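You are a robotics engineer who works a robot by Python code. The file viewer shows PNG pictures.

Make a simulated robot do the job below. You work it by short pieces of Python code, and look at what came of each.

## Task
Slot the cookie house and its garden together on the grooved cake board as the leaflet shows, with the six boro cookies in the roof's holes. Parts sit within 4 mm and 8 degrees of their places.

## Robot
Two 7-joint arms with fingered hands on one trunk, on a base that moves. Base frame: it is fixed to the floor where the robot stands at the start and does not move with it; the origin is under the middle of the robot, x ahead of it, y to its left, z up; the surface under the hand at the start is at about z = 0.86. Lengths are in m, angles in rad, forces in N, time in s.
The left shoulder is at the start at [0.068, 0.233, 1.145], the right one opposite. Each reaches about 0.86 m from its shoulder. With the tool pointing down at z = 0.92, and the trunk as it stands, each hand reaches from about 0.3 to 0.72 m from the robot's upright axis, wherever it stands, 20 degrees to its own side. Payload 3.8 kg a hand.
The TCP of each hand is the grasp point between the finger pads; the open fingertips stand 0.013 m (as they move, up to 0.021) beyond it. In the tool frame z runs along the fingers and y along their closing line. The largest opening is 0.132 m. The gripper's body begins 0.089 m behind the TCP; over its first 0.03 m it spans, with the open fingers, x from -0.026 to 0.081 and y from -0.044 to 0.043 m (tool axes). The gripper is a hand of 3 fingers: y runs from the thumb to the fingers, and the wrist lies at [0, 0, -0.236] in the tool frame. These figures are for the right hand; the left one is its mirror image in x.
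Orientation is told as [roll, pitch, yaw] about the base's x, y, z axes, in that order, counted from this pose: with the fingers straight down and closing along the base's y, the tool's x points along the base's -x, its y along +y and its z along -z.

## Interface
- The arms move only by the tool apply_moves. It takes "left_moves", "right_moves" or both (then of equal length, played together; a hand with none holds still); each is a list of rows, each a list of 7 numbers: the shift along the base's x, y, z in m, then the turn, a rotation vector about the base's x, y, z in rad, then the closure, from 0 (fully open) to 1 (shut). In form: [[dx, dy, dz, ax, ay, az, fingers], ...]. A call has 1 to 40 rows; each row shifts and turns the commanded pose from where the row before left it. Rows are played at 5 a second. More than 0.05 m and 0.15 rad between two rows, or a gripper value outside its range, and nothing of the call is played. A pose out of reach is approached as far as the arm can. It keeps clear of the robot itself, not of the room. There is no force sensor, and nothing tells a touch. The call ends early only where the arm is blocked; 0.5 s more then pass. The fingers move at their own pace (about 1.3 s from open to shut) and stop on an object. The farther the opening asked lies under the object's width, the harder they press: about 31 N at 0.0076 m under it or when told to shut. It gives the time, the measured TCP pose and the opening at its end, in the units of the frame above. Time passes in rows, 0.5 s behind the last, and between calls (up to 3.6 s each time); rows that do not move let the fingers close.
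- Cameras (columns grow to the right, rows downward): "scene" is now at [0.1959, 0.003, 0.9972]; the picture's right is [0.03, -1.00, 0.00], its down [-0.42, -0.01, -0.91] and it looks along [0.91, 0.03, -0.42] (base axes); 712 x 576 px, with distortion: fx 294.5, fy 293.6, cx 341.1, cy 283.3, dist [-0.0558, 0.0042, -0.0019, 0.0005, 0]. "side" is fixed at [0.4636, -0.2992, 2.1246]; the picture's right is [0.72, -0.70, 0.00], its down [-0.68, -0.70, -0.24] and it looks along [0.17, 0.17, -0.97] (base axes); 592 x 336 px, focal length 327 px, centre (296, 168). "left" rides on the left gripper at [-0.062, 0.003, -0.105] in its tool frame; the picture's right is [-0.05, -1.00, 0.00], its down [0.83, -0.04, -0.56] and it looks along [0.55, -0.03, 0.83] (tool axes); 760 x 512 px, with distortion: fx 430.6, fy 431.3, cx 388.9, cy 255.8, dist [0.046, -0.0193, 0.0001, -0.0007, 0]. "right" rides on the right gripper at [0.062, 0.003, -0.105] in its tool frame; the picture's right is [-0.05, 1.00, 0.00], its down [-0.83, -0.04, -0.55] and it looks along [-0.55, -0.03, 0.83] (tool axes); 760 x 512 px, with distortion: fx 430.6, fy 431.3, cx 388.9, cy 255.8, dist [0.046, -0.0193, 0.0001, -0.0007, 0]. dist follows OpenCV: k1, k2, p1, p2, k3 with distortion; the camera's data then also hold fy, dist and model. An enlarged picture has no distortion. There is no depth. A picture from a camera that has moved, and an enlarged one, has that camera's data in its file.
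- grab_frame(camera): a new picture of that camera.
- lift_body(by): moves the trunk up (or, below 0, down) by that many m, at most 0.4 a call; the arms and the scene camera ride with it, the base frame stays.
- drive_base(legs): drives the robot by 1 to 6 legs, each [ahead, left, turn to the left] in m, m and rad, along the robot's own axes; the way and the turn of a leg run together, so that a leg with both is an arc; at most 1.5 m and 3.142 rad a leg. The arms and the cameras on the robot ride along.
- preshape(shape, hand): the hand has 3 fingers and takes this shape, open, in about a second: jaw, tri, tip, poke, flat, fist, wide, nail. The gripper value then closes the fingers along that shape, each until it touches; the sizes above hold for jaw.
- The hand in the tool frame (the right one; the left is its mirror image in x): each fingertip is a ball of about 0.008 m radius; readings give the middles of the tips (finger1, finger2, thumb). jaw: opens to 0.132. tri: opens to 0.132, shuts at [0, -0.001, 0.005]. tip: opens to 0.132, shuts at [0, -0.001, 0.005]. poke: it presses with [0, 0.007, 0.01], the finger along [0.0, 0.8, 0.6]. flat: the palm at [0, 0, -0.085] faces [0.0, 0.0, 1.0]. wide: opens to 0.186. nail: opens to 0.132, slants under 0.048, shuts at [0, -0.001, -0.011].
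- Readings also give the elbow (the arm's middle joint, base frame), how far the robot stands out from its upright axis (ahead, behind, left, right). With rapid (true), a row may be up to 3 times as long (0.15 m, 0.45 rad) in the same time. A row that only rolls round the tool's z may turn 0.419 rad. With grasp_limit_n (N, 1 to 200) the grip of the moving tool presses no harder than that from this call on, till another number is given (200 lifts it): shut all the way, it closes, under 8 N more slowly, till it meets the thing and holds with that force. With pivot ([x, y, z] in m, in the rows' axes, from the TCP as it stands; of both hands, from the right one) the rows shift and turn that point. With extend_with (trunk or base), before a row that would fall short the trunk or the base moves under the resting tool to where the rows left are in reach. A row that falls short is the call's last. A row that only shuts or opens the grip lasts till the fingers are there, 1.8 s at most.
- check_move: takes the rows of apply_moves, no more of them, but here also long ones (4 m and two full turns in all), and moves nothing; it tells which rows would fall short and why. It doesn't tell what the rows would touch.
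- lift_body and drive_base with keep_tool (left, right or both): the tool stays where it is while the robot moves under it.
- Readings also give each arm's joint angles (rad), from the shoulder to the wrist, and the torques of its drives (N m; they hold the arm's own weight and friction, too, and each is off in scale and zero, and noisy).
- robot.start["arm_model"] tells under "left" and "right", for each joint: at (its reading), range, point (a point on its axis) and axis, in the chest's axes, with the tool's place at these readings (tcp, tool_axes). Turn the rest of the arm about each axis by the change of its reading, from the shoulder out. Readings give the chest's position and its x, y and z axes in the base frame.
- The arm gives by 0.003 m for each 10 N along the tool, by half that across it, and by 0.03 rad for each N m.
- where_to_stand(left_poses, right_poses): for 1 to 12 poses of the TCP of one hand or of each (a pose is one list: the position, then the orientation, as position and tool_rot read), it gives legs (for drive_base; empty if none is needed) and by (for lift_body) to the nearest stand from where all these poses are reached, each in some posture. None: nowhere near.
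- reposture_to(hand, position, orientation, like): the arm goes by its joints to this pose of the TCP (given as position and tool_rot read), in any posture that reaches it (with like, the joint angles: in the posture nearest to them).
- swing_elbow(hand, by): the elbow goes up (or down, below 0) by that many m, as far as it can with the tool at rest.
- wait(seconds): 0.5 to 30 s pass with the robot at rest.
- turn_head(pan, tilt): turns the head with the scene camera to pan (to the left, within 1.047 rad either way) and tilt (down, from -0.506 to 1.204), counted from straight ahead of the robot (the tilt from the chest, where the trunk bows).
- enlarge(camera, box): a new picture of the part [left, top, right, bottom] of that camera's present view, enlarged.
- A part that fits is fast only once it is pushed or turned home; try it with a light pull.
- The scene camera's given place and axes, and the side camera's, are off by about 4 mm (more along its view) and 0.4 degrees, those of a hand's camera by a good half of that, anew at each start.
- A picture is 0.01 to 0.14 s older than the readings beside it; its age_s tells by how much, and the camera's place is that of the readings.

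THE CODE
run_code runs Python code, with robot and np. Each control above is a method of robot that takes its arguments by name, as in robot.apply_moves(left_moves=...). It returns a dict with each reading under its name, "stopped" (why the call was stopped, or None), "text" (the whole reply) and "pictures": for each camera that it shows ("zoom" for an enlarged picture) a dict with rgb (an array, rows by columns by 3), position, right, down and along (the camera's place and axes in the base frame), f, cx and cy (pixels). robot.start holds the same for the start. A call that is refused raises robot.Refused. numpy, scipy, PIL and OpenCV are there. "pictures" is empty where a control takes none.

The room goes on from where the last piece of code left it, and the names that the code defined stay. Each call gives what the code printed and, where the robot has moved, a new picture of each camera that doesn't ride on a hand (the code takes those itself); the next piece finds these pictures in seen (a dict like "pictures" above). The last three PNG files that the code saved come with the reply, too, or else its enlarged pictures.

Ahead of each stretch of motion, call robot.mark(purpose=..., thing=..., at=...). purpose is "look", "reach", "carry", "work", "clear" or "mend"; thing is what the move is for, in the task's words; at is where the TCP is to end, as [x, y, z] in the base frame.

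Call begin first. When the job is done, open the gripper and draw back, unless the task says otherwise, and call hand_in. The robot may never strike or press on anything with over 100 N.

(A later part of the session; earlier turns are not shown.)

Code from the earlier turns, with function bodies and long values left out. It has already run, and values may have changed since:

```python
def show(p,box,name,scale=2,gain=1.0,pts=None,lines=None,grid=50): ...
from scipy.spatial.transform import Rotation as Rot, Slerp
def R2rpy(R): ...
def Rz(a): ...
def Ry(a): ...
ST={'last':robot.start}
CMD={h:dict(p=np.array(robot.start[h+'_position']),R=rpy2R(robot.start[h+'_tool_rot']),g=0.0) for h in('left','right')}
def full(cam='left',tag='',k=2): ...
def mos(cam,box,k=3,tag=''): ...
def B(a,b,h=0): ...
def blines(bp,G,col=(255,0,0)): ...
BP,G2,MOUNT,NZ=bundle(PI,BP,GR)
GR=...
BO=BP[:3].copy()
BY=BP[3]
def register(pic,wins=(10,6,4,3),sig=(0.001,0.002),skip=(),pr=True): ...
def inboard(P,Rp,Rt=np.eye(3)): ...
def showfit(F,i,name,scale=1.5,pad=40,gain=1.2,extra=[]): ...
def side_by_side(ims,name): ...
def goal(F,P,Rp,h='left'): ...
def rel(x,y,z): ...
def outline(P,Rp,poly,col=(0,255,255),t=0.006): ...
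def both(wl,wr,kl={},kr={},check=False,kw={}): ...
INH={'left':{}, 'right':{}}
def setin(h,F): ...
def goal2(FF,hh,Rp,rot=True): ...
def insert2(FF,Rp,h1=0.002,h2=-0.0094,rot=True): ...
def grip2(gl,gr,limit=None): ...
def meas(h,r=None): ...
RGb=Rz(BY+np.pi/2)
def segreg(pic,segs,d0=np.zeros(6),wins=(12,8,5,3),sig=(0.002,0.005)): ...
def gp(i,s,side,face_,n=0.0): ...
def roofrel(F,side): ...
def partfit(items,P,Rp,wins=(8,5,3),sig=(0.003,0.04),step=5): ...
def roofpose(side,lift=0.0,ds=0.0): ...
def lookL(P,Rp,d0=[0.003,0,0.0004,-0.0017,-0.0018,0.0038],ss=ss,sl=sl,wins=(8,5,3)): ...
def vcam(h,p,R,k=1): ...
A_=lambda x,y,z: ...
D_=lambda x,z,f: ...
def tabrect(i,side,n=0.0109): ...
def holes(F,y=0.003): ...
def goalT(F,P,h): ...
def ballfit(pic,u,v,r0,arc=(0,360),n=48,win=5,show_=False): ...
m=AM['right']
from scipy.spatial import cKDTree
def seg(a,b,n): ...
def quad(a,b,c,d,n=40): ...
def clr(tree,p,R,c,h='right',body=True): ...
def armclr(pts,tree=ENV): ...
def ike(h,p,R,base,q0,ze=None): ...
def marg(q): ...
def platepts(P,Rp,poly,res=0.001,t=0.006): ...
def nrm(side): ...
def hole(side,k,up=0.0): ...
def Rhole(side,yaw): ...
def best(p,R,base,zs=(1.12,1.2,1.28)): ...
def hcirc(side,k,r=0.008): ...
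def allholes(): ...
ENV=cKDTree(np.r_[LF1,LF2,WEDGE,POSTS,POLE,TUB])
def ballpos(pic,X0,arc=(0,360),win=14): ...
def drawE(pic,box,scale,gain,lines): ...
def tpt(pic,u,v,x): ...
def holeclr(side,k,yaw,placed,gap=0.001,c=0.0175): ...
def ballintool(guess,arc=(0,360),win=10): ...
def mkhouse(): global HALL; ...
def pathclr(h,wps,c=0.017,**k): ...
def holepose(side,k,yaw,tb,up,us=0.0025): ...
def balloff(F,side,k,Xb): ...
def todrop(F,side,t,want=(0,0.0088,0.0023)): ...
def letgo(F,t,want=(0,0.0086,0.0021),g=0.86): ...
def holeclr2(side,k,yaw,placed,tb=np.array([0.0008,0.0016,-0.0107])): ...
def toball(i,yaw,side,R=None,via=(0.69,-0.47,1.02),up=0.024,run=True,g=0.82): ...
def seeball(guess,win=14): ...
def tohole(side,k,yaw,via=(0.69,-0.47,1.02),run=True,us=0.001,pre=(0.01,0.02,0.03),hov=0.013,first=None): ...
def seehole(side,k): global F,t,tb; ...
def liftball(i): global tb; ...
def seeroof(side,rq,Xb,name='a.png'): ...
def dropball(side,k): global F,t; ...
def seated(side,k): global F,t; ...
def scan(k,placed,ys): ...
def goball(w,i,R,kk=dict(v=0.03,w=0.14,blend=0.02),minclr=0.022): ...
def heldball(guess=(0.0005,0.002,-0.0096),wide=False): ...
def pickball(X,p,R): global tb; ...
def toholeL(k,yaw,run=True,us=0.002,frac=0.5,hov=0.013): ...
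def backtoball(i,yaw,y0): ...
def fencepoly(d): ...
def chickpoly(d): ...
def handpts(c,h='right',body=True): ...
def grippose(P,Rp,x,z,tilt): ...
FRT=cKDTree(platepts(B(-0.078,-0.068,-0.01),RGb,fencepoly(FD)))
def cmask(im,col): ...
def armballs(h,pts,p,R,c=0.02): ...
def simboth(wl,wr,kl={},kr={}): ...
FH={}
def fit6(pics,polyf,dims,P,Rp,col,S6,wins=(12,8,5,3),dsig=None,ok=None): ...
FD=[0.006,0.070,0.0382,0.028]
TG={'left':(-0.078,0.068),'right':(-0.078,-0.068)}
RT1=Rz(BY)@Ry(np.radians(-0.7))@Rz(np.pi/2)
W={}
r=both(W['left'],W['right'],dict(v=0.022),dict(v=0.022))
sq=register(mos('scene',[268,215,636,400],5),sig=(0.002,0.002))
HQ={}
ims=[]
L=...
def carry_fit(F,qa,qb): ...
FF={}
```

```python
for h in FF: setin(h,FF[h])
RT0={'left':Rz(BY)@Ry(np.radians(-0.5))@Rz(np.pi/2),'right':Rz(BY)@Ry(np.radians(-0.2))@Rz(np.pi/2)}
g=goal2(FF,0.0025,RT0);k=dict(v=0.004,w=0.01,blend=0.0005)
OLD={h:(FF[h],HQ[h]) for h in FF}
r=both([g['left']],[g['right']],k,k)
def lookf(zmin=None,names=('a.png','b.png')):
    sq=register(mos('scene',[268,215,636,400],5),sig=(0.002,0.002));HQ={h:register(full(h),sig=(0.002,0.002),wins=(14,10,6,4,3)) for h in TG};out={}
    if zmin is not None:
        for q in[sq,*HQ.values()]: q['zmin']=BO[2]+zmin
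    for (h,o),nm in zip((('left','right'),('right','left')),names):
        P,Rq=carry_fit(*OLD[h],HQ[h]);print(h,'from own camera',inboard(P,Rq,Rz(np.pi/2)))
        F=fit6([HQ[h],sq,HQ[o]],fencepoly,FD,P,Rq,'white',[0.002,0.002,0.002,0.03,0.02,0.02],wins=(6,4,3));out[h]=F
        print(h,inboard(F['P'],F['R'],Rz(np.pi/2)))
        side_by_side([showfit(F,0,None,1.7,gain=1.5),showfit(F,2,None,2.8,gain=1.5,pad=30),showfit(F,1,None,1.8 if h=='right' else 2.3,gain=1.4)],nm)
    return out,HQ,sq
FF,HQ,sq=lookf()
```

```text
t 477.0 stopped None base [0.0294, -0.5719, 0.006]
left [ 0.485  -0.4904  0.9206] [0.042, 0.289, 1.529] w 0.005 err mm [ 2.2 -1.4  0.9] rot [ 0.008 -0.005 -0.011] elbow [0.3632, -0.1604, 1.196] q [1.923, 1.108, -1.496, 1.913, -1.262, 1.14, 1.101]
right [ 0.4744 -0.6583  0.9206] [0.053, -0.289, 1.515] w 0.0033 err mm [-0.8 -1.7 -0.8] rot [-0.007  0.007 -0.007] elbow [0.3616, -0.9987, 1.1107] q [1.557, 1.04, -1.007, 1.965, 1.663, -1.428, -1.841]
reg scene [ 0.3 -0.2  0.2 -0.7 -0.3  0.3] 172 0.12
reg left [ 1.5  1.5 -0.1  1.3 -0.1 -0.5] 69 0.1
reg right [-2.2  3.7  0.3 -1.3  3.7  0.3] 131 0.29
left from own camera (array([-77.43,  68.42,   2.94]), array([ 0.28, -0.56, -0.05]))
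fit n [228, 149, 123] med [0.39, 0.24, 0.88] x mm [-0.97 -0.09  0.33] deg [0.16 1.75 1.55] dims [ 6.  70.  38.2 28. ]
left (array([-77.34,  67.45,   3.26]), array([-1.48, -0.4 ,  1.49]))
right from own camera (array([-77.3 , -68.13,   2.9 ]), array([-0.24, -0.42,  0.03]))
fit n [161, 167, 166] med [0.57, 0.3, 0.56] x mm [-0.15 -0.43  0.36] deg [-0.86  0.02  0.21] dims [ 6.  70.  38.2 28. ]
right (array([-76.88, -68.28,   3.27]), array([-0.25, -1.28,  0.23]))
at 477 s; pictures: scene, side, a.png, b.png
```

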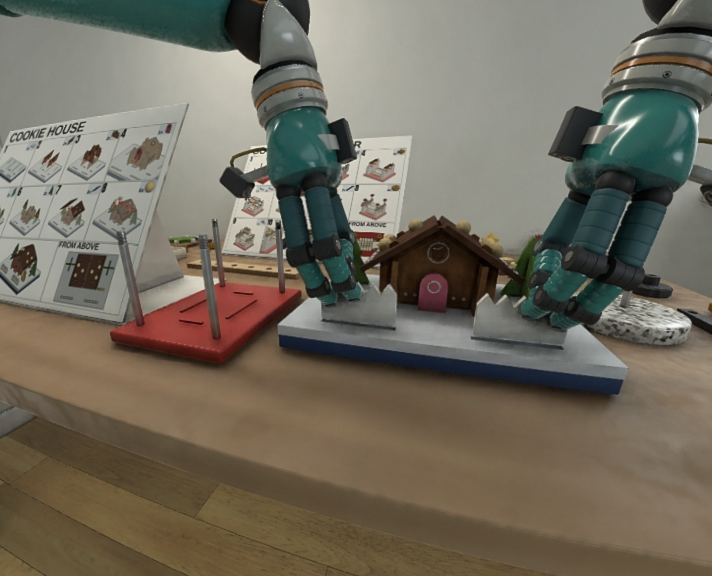

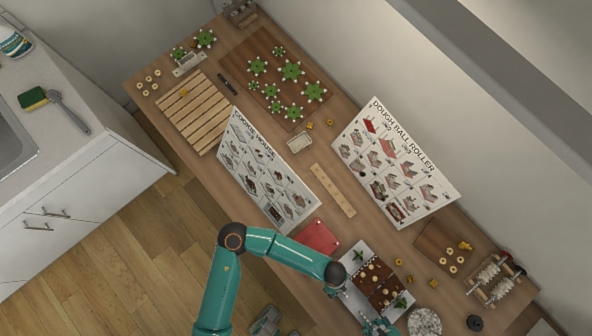

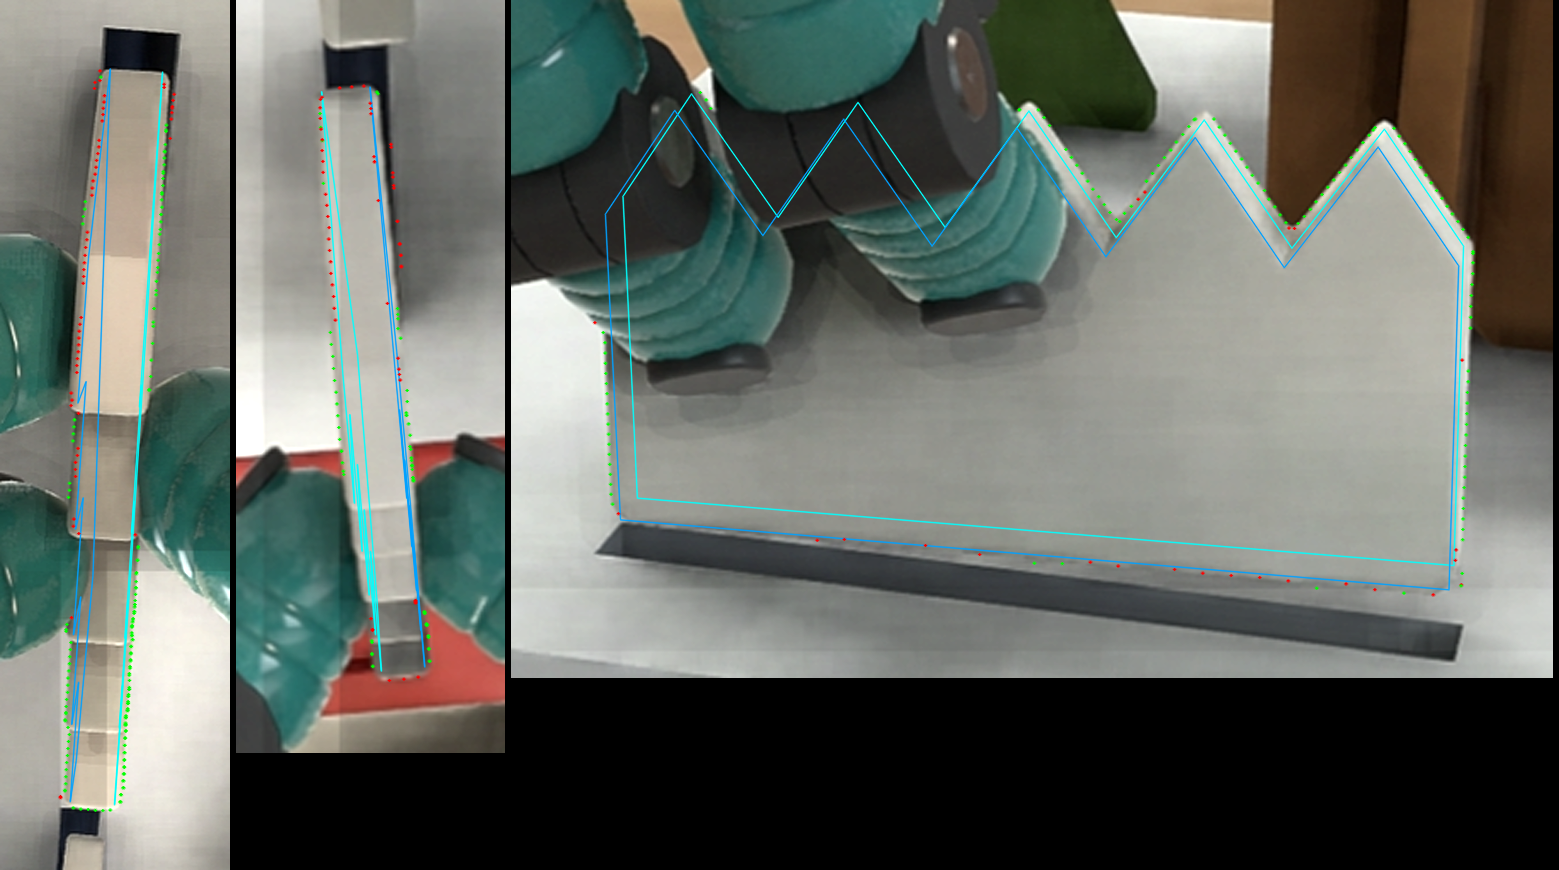

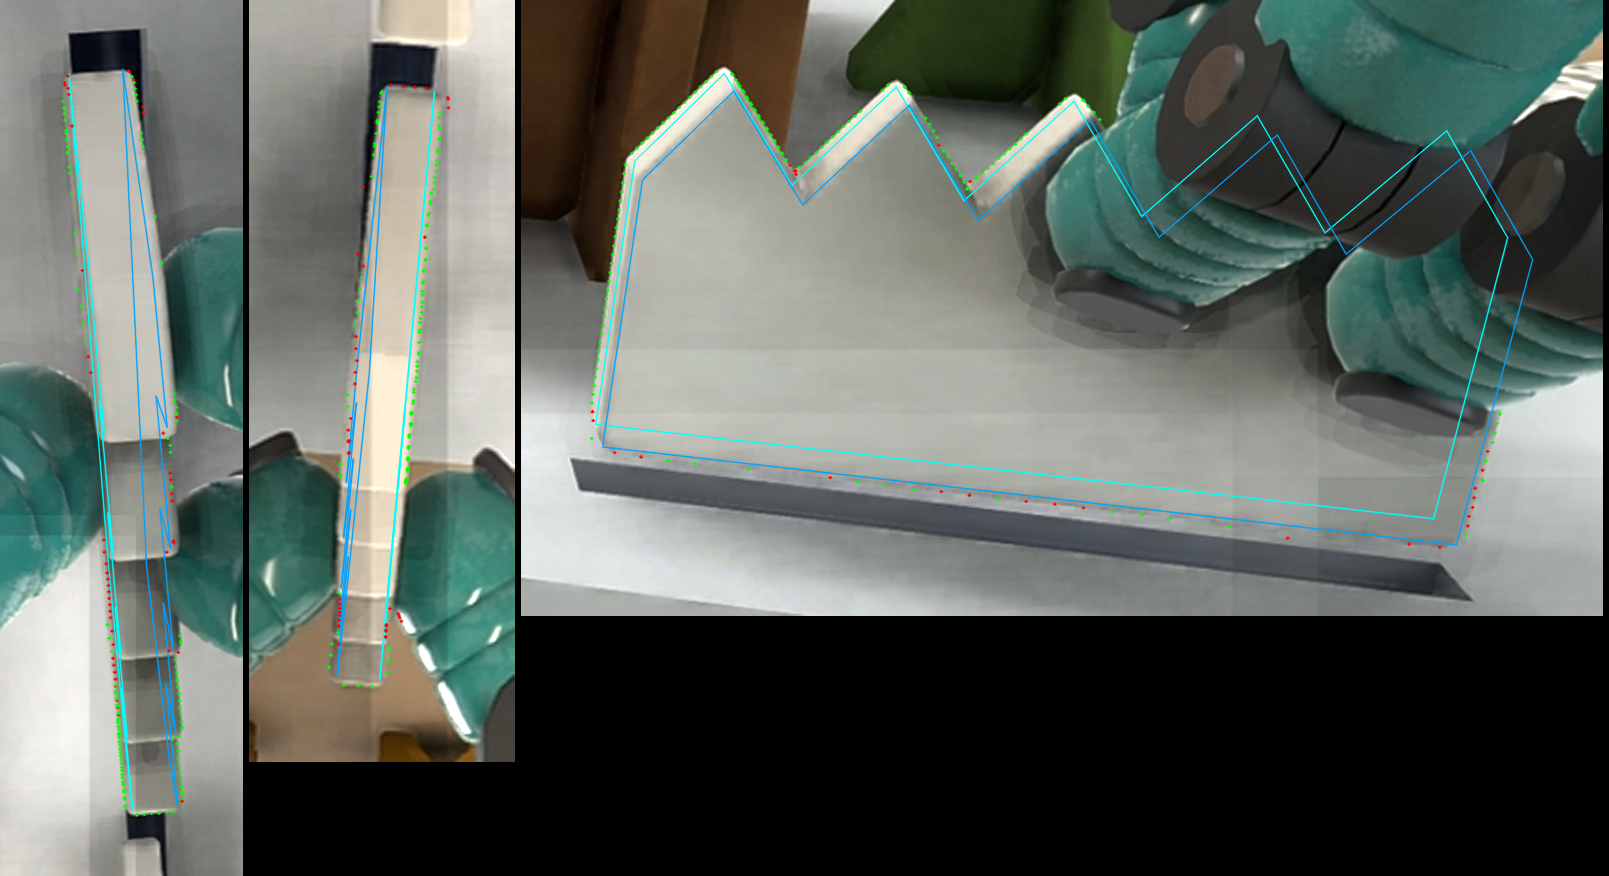

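```python
print(ST['last']['left_fingertips'],ST['last']['right_fingertips'])
a=show(OLD['left'][1],[640,140,900,700],None,scale=2.2,gain=1.5);b=show(HQ['left'],[640,140,900,700],None,scale=2.2,gain=1.5,lines=blines(BP,GR))
c=show(HQ['right'],[640,140,900,700],None,scale=2.2,gain=1.5,lines=blines(BP,GR))
side_by_side([a,b,c],'a.png')
```

```text
[[-0.0128, 0.0093, 0.005], [0.0115, 0.0085, 0.0037], [0.0003, -0.0095, 0.0027]] [[0.0122, 0.0091, 0.0055], [-0.0117, 0.0085, 0.0043], [-0.0003, -0.0099, 0.0044]]
at 477 s; pictures: a.png
```

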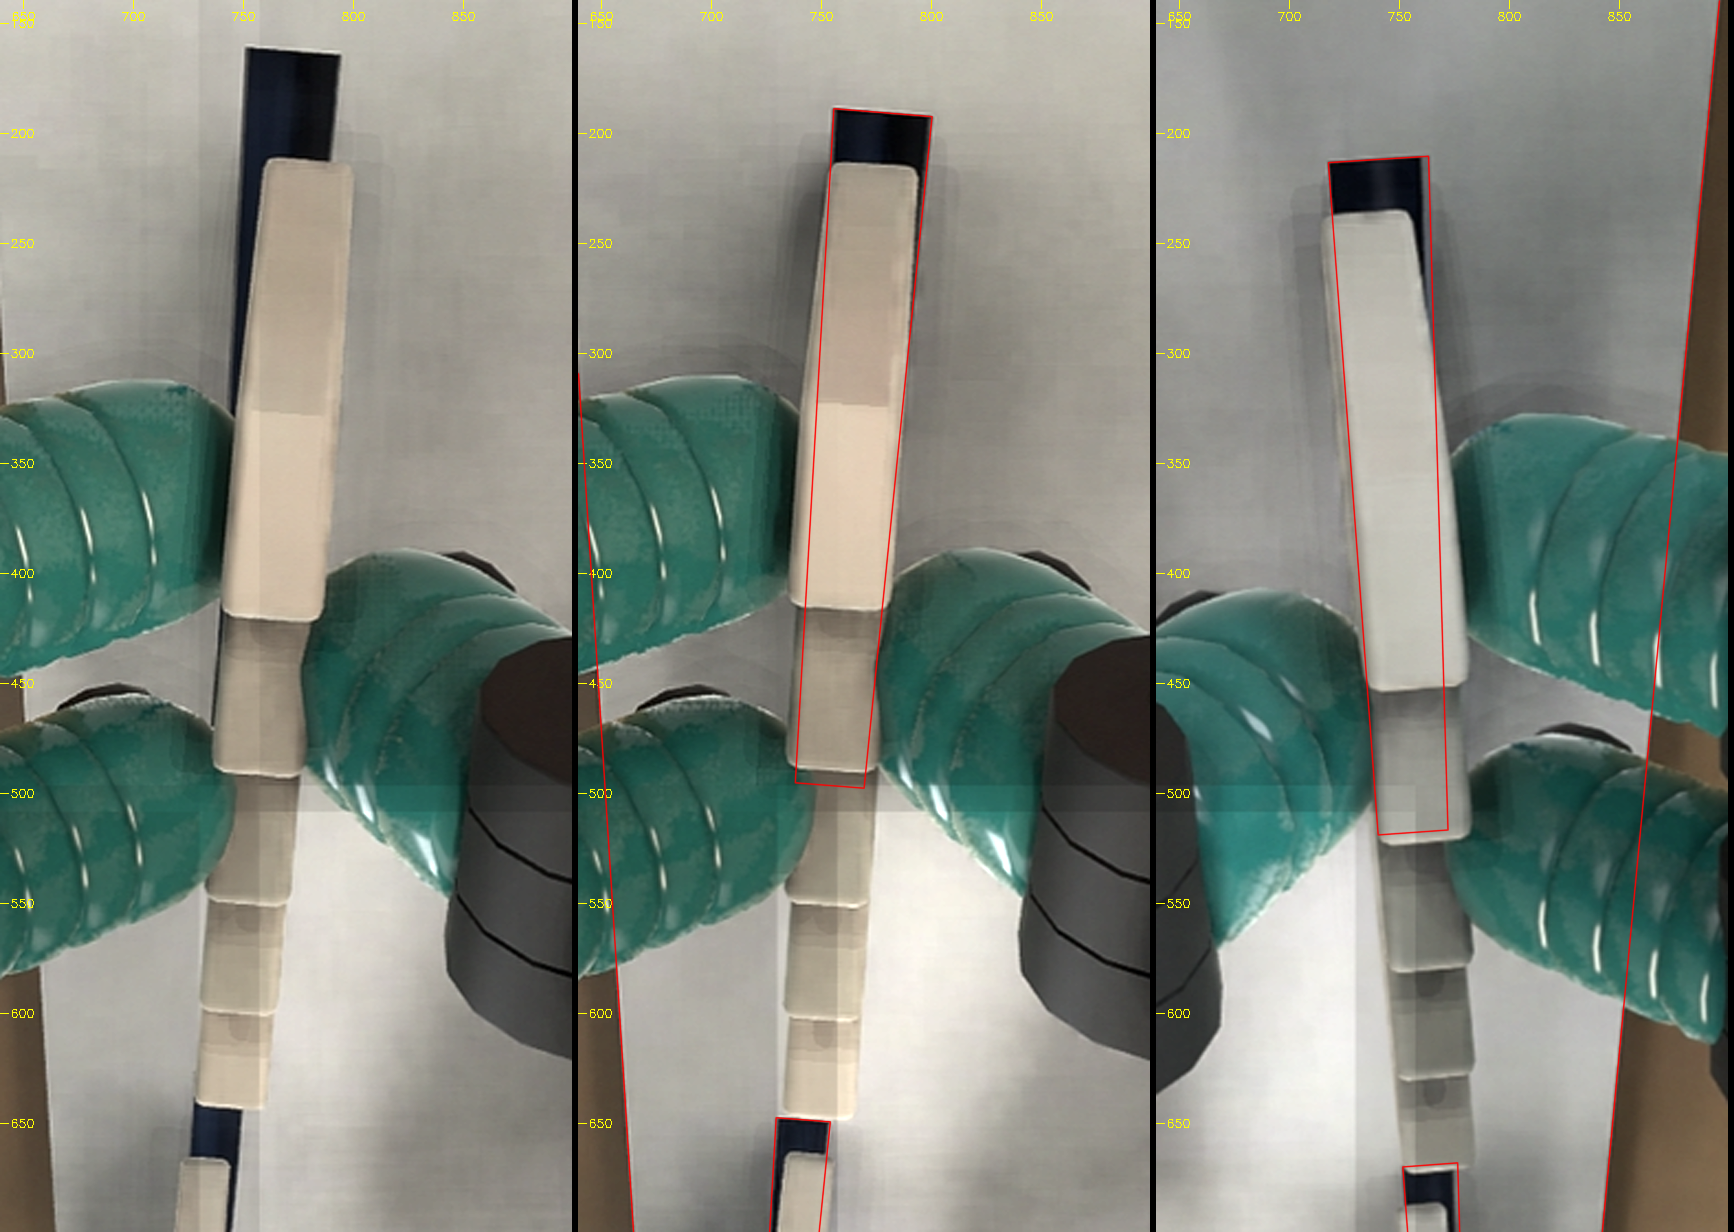

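```python
RTi={'left':Rot.from_rotvec([0,0,np.radians(-1.1)]).as_matrix()@FF['left']['R'],'right':FF['right']['R']}
TGs=dict(TG);TG={'left':(-0.078,0.0679),'right':(-0.0779,-0.068)}
OLD={h:(FF[h],HQ[h]) for h in FF}
r=insert2(FF,RTi,h1=0.0022,h2=-0.004);TG=TGs
print(r['left_fingertips'],r['right_fingertips'])
FF,HQ,sq=lookf(zmin=0.001)
```

```text
t 478.7 stopped None base [0.0294, -0.5719, 0.006]
left [ 0.484  -0.4891  0.9138] [0.04, 0.29, 1.513] w 0.004 err mm [ 1.5 -0.6  1.3] rot [ 0.007 -0.007 -0.007] elbow [0.3644, -0.1624, 1.1936] q [1.909, 1.103, -1.499, 1.909, -1.271, 1.133, 1.084]
right [ 0.4747 -0.6571  0.9125] [0.053, -0.289, 1.515] w 0.0034 err mm [ 0.5 -0.9 -1.7] rot [-0.007  0.007 -0.007] elbow [0.3624, -0.9949, 1.1077] q [1.543, 1.037, -1.012, 1.97, 1.649, -1.417, -1.84]
[[-0.0128, 0.0093, 0.005], [0.0123, 0.0089, 0.0054], [0.0006, -0.0092, 0.0031]] [[0.0122, 0.0091, 0.0055], [-0.0117, 0.0085, 0.0043], [-0.0003, -0.0099, 0.0044]]
reg scene [-0.  -0.1  0.4  0.1  0.6  0.3] 83 0.36
reg left [ 0.4  0.1  0.1 -0.4  0.7  2.7] 72 0.21
reg right [-0.3  1.4  1.3 -1.1  2.4  1. ] 110 0.23
left from own camera (array([-77.92,  67.68,  -4.49]), array([-1.47, -0.5 ,  0.59]))
fit n [202, 108, 94] med [0.25, 0.22, 0.83] x mm [-0.06 -0.28 -0.29] deg [-0.39  0.06 -0.37] dims [ 6.  70.  38.2 28. ]
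left (array([-77.64,  67.61,  -4.77]), array([-1.53, -0.89,  0.23]))
right from own camera (array([-78.21, -67.68,  -4.52]), array([-0.22, -1.3 ,  0.09]))
fit n [136, 150, 118] med [0.63, 0.32, 0.84] x mm [ 0.09  0.59 -0.17] deg [ 0.86 -0.11 -0.2 ] dims [ 6.  70.  38.2 28. ]
right (array([-78.79, -67.59,  -4.71]), array([-0.11, -0.44, -0.11]))
at 479 s; pictures: scene, side, a.png, b.png
```

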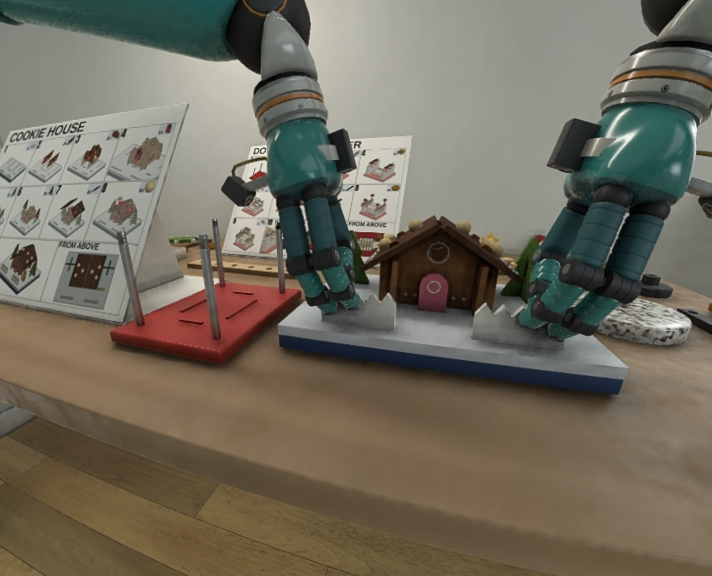

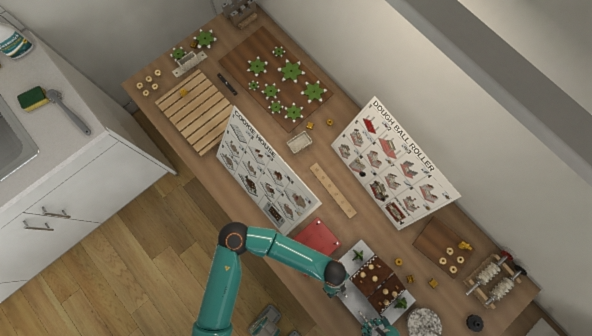

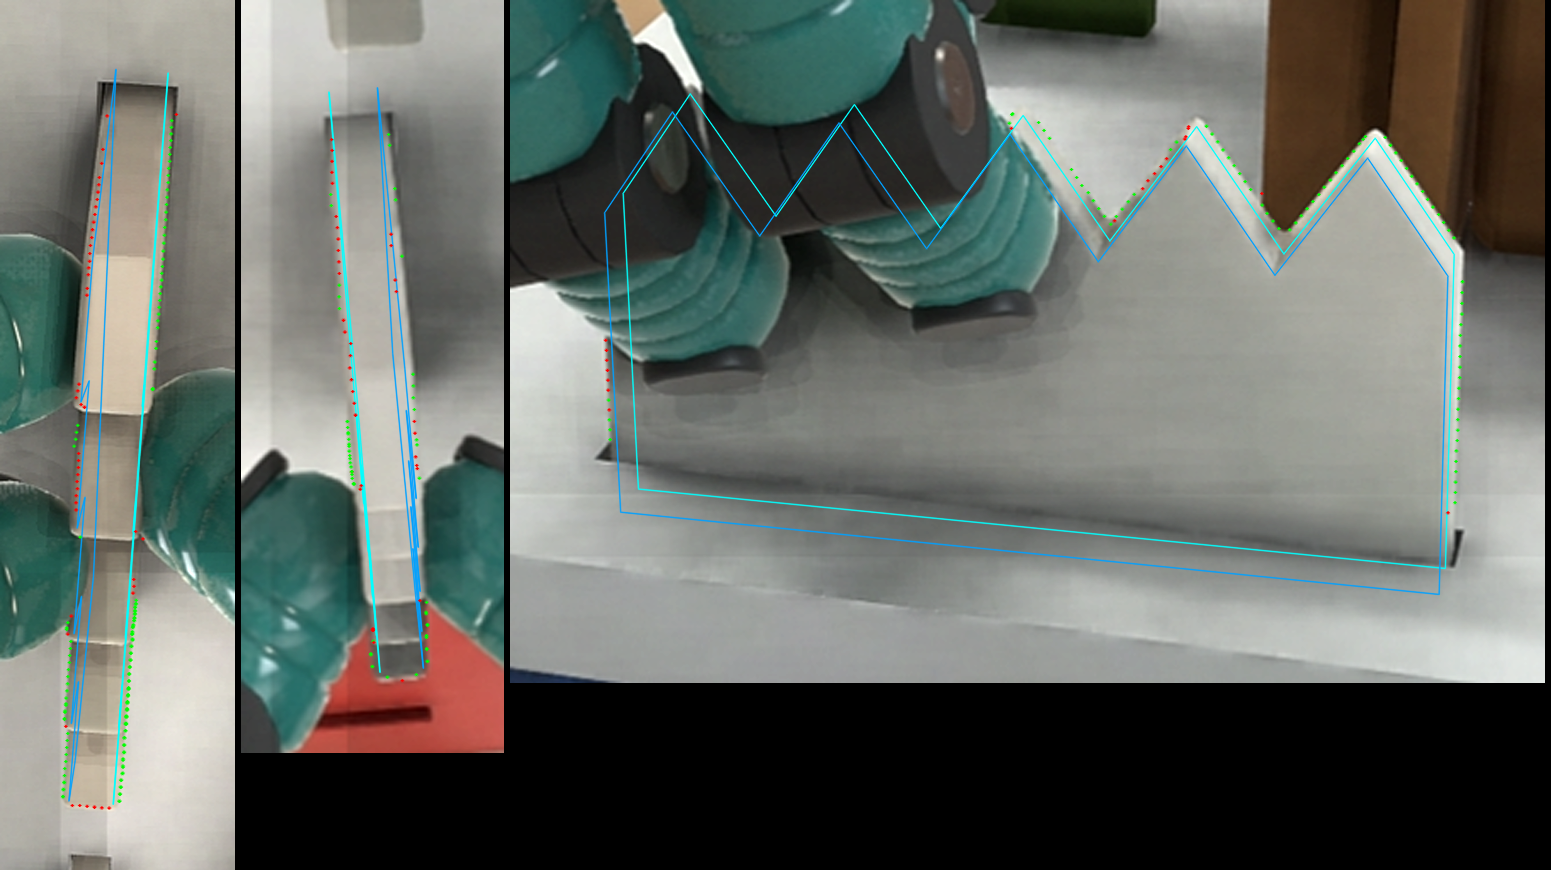

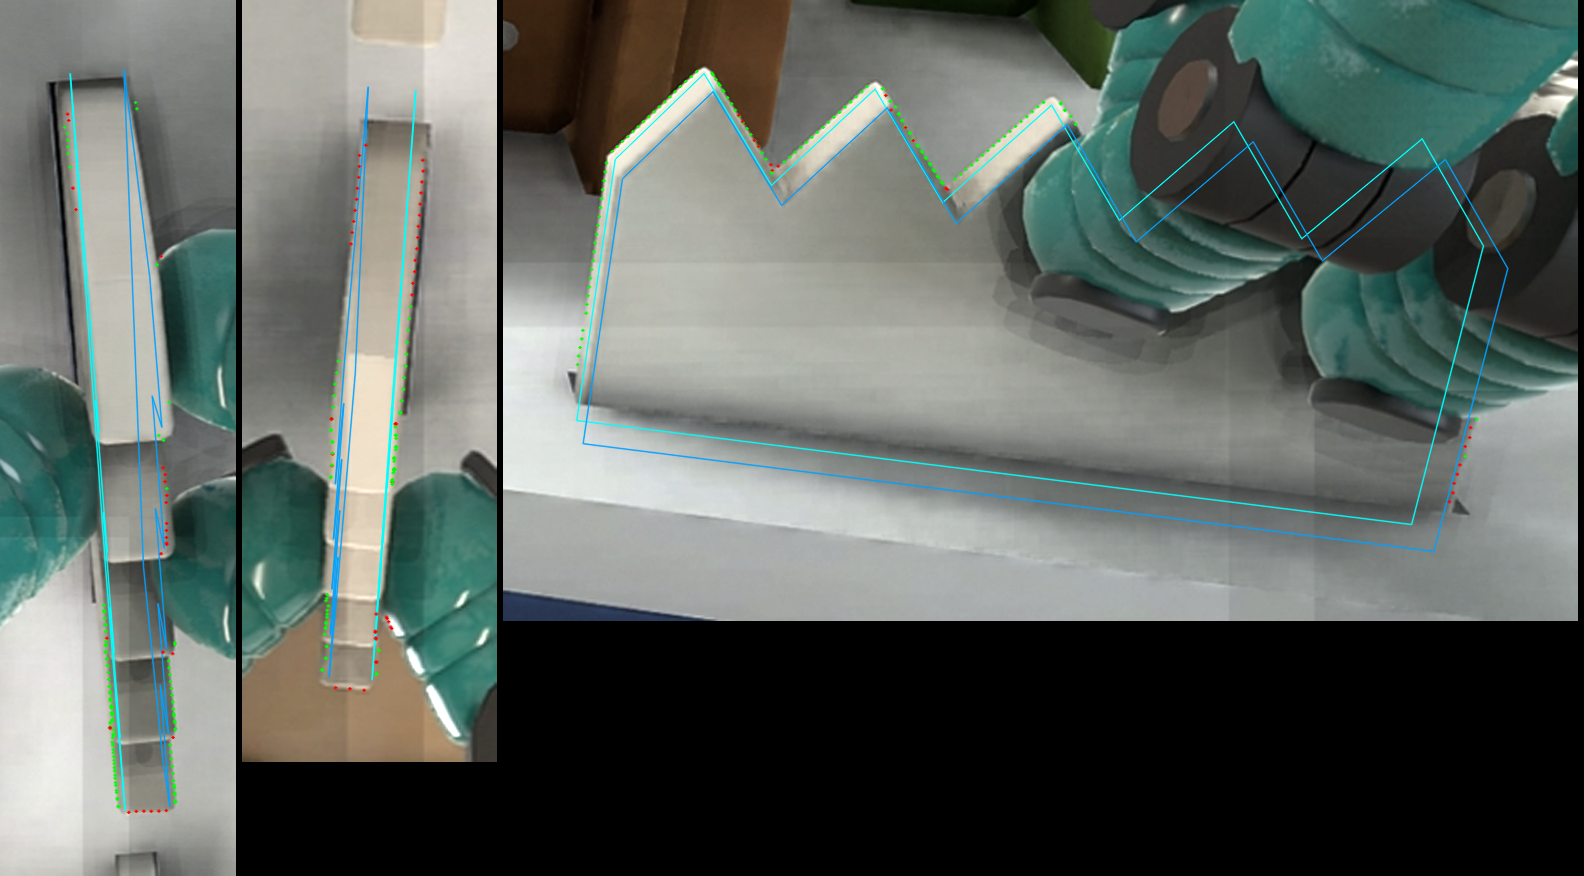

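```python
gl=goal(FF['left'],B(-0.0779,0.0679,-0.0094),Rot.from_rotvec(Rz(BY)@[np.radians(1.0),0,0]).as_matrix()@FF['left']['R'],'left')
gr=goal(FF['right'],B(-0.0784,-0.0678,-0.0094),FF['right']['R'],'right')
for h,g_ in(('left',gl),('right',gr)):
    p,R=meas(h);pp=p+g_[0]-CMD[h]['p'];print(h,(g_[0]-CMD[h]['p'])*1000,clr(HALL,pp,R,0.0095,h),clr(HALL,pp,R,0.014,h))
OLD={h:(FF[h],HQ[h]) for h in FF};k=dict(v=0.003,w=0.01,blend=0.0005)
r=both([gl],[gr],k,k)
FF,HQ,sq=lookf(zmin=0.001,names=('a.png','b.png'))
side_by_side([show(HQ['left'],[700,250,1488,1005],None,scale=1,gain=1.4),show(HQ['right'],[0,250,788,1005],None,scale=1,gain=1.4)],'c.png')
```

```text
left [-0.2767 -0.2112 -4.3257] 0.006824458435206005 0.005051145388150059
right [ 0.3792 -0.2473 -4.678 ] 0.006025127020430867 0.004046698482043512
t 480.0 stopped None base [0.0294, -0.5719, 0.006]
left [ 0.484  -0.4895  0.91  ] [0.041, 0.281, 1.513] w 0.004 err mm [ 1.7 -0.8  1.8] rot [-0.001 -0.006 -0.007] elbow [0.3671, -0.1623, 1.1936] q [1.906, 1.094, -1.504, 1.906, -1.279, 1.134, 1.087]
right [ 0.4738 -0.6578  0.9087] [0.053, -0.289, 1.515] w 0.0032 err mm [-0.7 -1.3 -0.8] rot [-0.007  0.007 -0.007] elbow [0.3606, -0.9995, 1.1049] q [1.534, 1.037, -1.016, 1.969, 1.641, -1.41, -1.843]
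reg scene [ 0.1 -0.1  0.3  0.2  0.1  0.1] 86 0.37
reg left [ 1.8  0.2  0.2 -0.2 -0.2  0.4] 64 0.14
reg right [ 1.5 -0.3 -2.5 -3.9  2.2  0.3] 87 0.28
left from own camera (array([-77.77,  68.03,  -9.07]), array([-1.04, -0.7 ,  0.2 ]))
fit n [205, 94, 90] med [0.63, 0.21, 1.0] x mm [-0.32 -0.32 -0.17] deg [-0.31  0.5  -0.11] dims [ 6.  70.  38.2 28. ]
left (array([-77.45,  67.71,  -9.23]), array([-1.54, -1.01,  0.09]))
right from own camera (array([-78.38, -71.84,  -9.4 ]), array([ 0.15, -0.45, -0.16]))
fit n [170, 63, 129] med [0.59, 0.52, 0.67] x mm [ 0.88  0.17 -0.65] deg [ 0.48 -0.64 -0.19] dims [ 6.  70.  38.2 28. ]
right (array([-78.55, -70.96, -10.05]), array([ 0.79,  0.03, -0.34]))
at 480 s; pictures: scene, side, a.png, b.png, c.png
```

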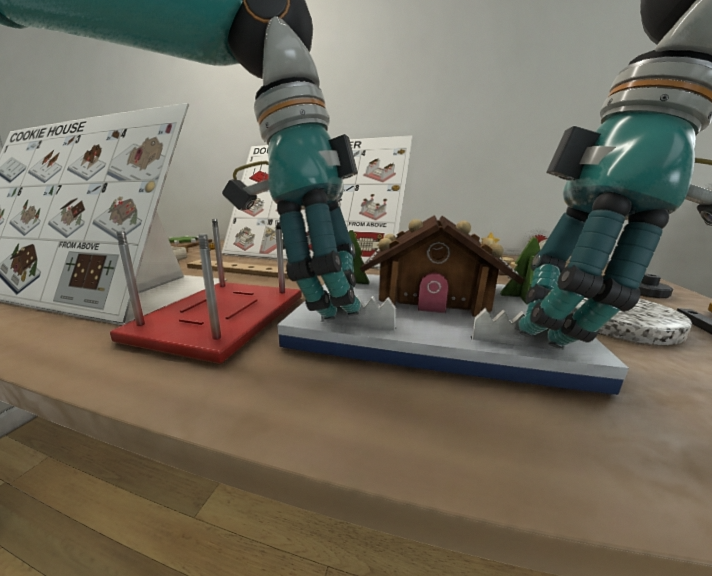

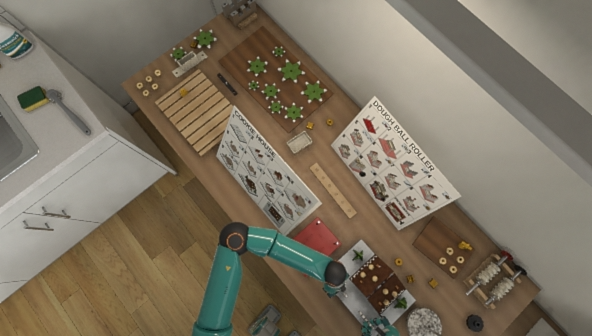

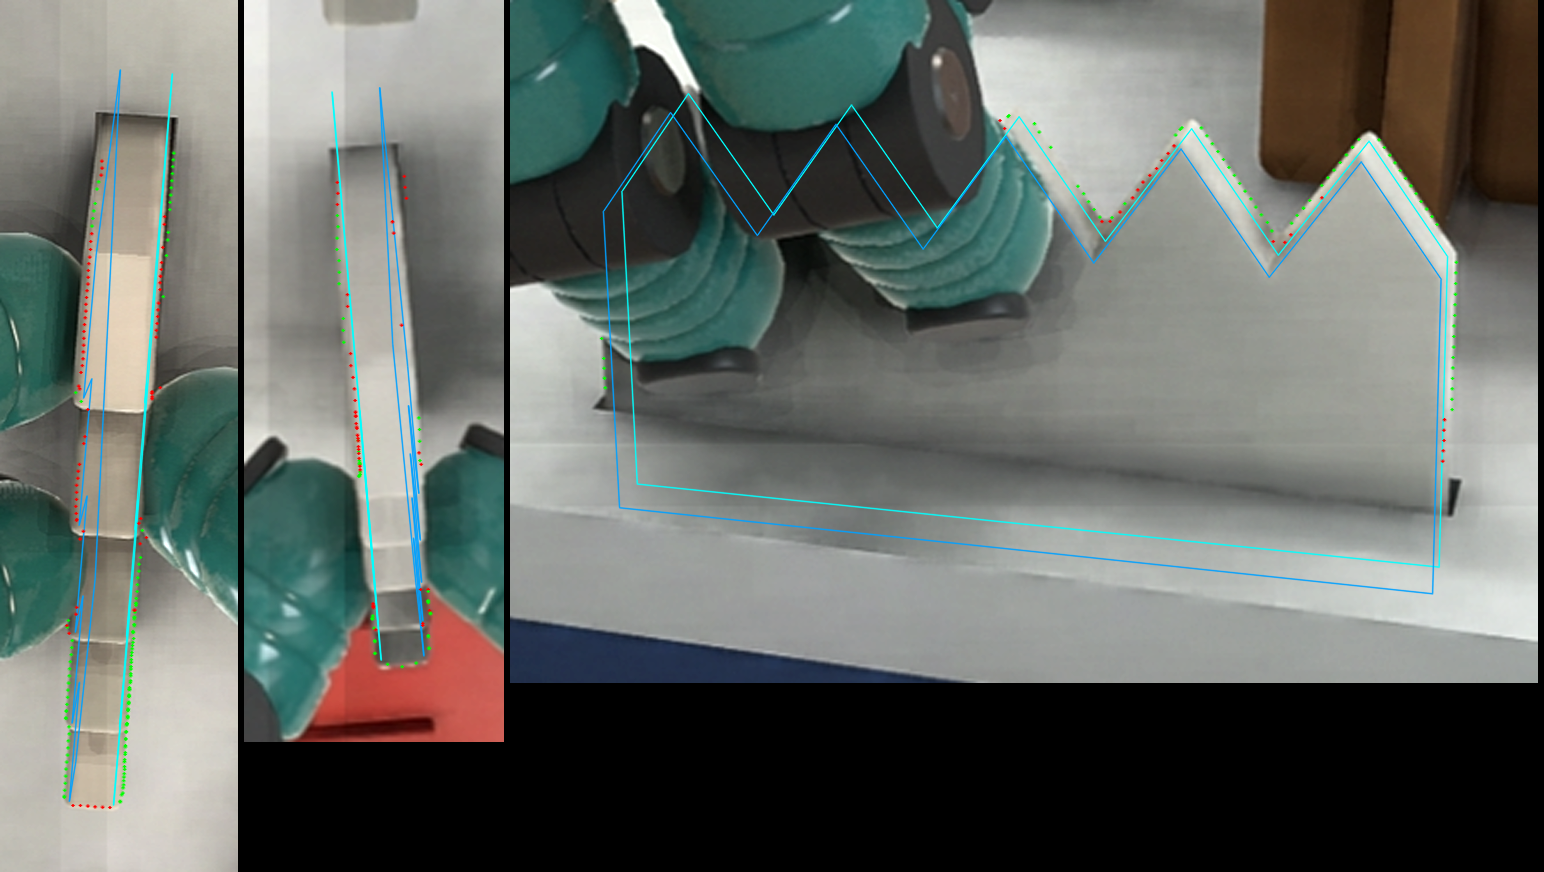

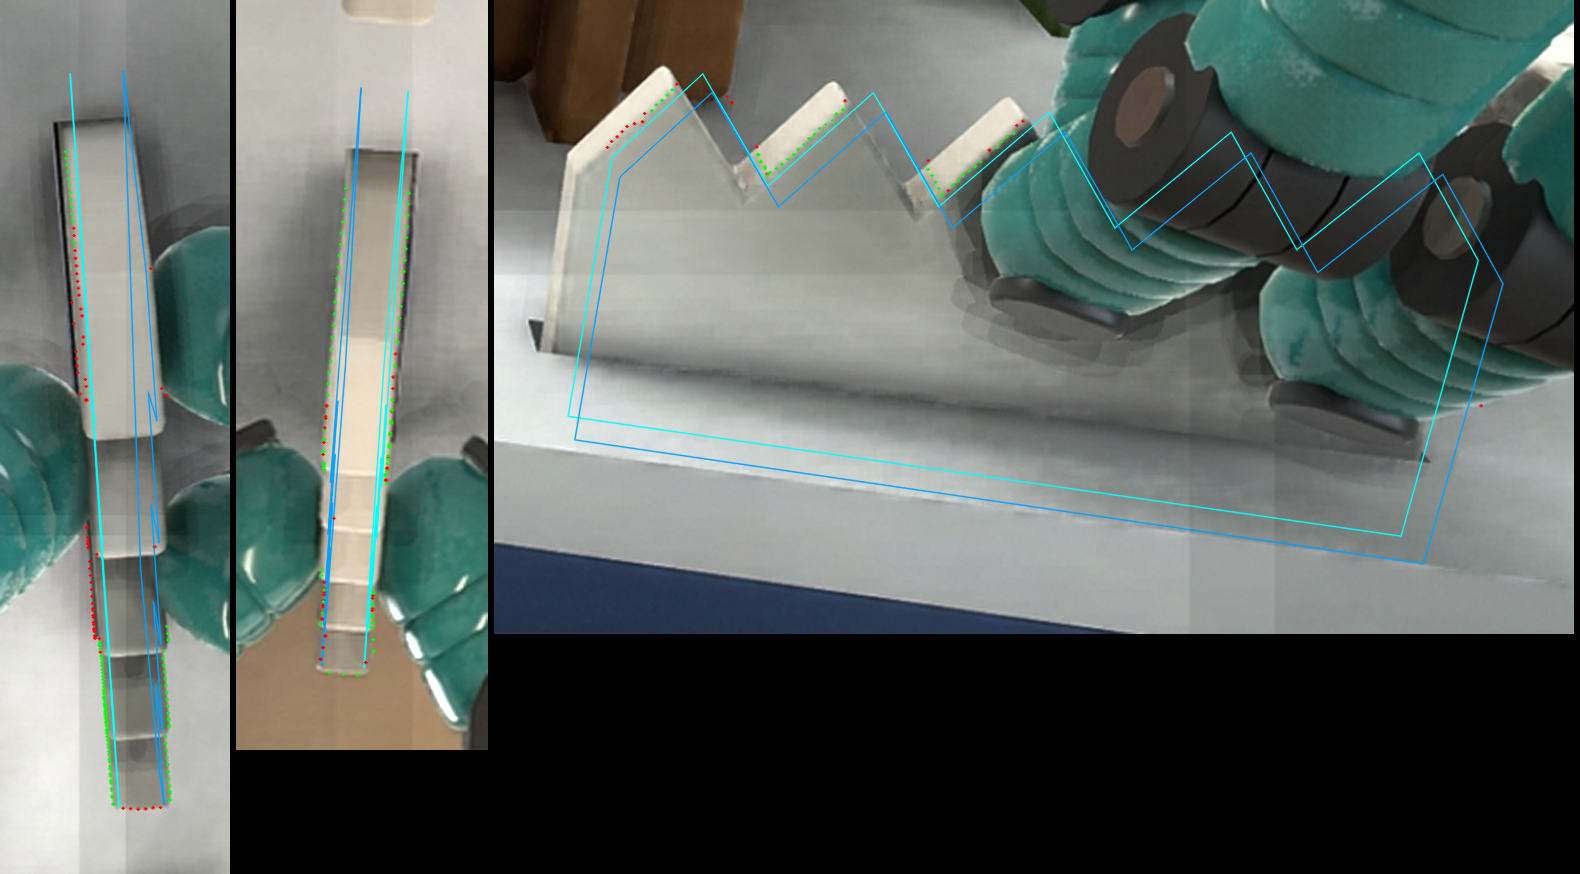

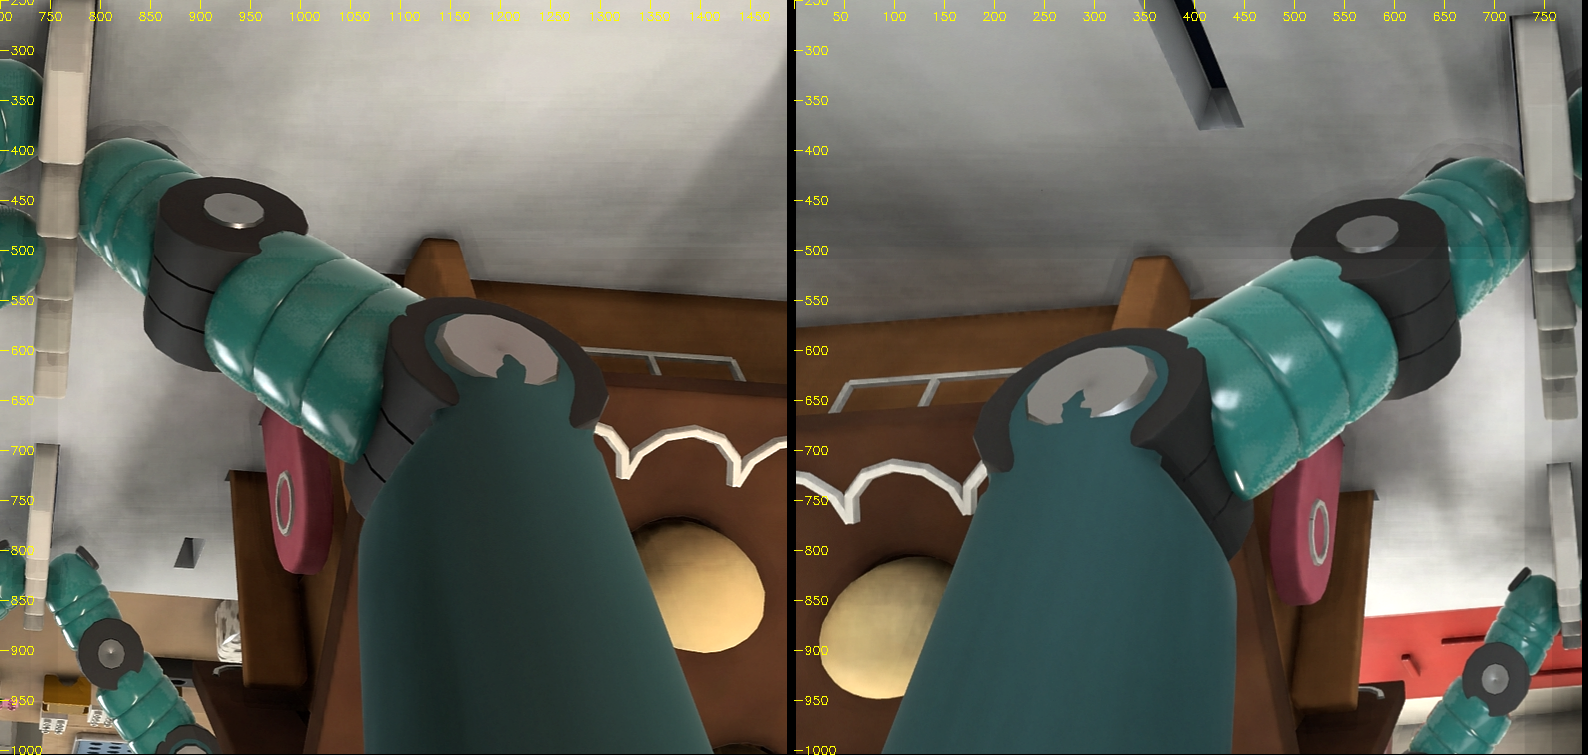

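```python
robot.mark(purpose='clear',thing='the two fences',at=rel(0.39,-0.17,1.06).tolist())
r=grip2([0.90],[0.90])
ims=[show(full(h),[560,170,960,720],None,scale=1.6,gain=1.4) for h in('left','right')];side_by_side(ims,'a.png')
# chick grip: clearance study
CP=B(-0.030,-0.100,-0.010);V=np.array(fencepoly(FD));pts=[]
from matplotlib.path import Path
xx,zz=np.meshgrid(np.arange(-0.035,0.0351,0.0005),np.arange(0.01,0.039,0.0005));m=Path(V).contains_points(np.c_[xx.ravel(),zz.ravel()],radius=1e-5)
for y in(-0.003,0,0.003): pts.append(B(-0.078,-0.068,-0.01)+np.c_[xx.ravel()[m],np.full(m.sum(),y),zz.ravel()[m]]@RGb.T)
FRT=cKDTree(np.concatenate(pts))
for tl in(0,-0.1,-0.2,-0.3):
    for z in(0.025,0.027,0.029):
        p,R=grippose(CP,RGb,0,z,tl);e=[16.7-np.hypot(s*12*np.cos(tl),z*1000-23-s*12*np.sin(tl)) for s in(1,-1)]
        print(tl,z,'house %.1f %.1f fence %.1f %.1f env %.0f'%tuple(1000*x for x in(clr(HALL,p,R,0.0095),clr(HALL,p,R,0.014),clr(FRT,p,R,0.0095),clr(FRT,p,R,0.014),clr(ENV,p,R,0.014))),'edge margins',np.round(e,1))
```

```text
481.0 None 0.0121 [[-0.0115, 0.0148, 0.0062], [0.0122, 0.0141, 0.0048], [0.0005, -0.0153, 0.004]] 0.0119 [[0.012, 0.0138, 0.0065], [-0.0122, 0.014, 0.0065], [-0.0004, -0.0159, 0.0041]]
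Traceback (most recent call last):
  File "code231", line 6, in <module>
    from matplotlib.path import Path
ModuleNotFoundError: No module named 'matplotlib'
at 481 s; pictures: scene, side, a.png
```

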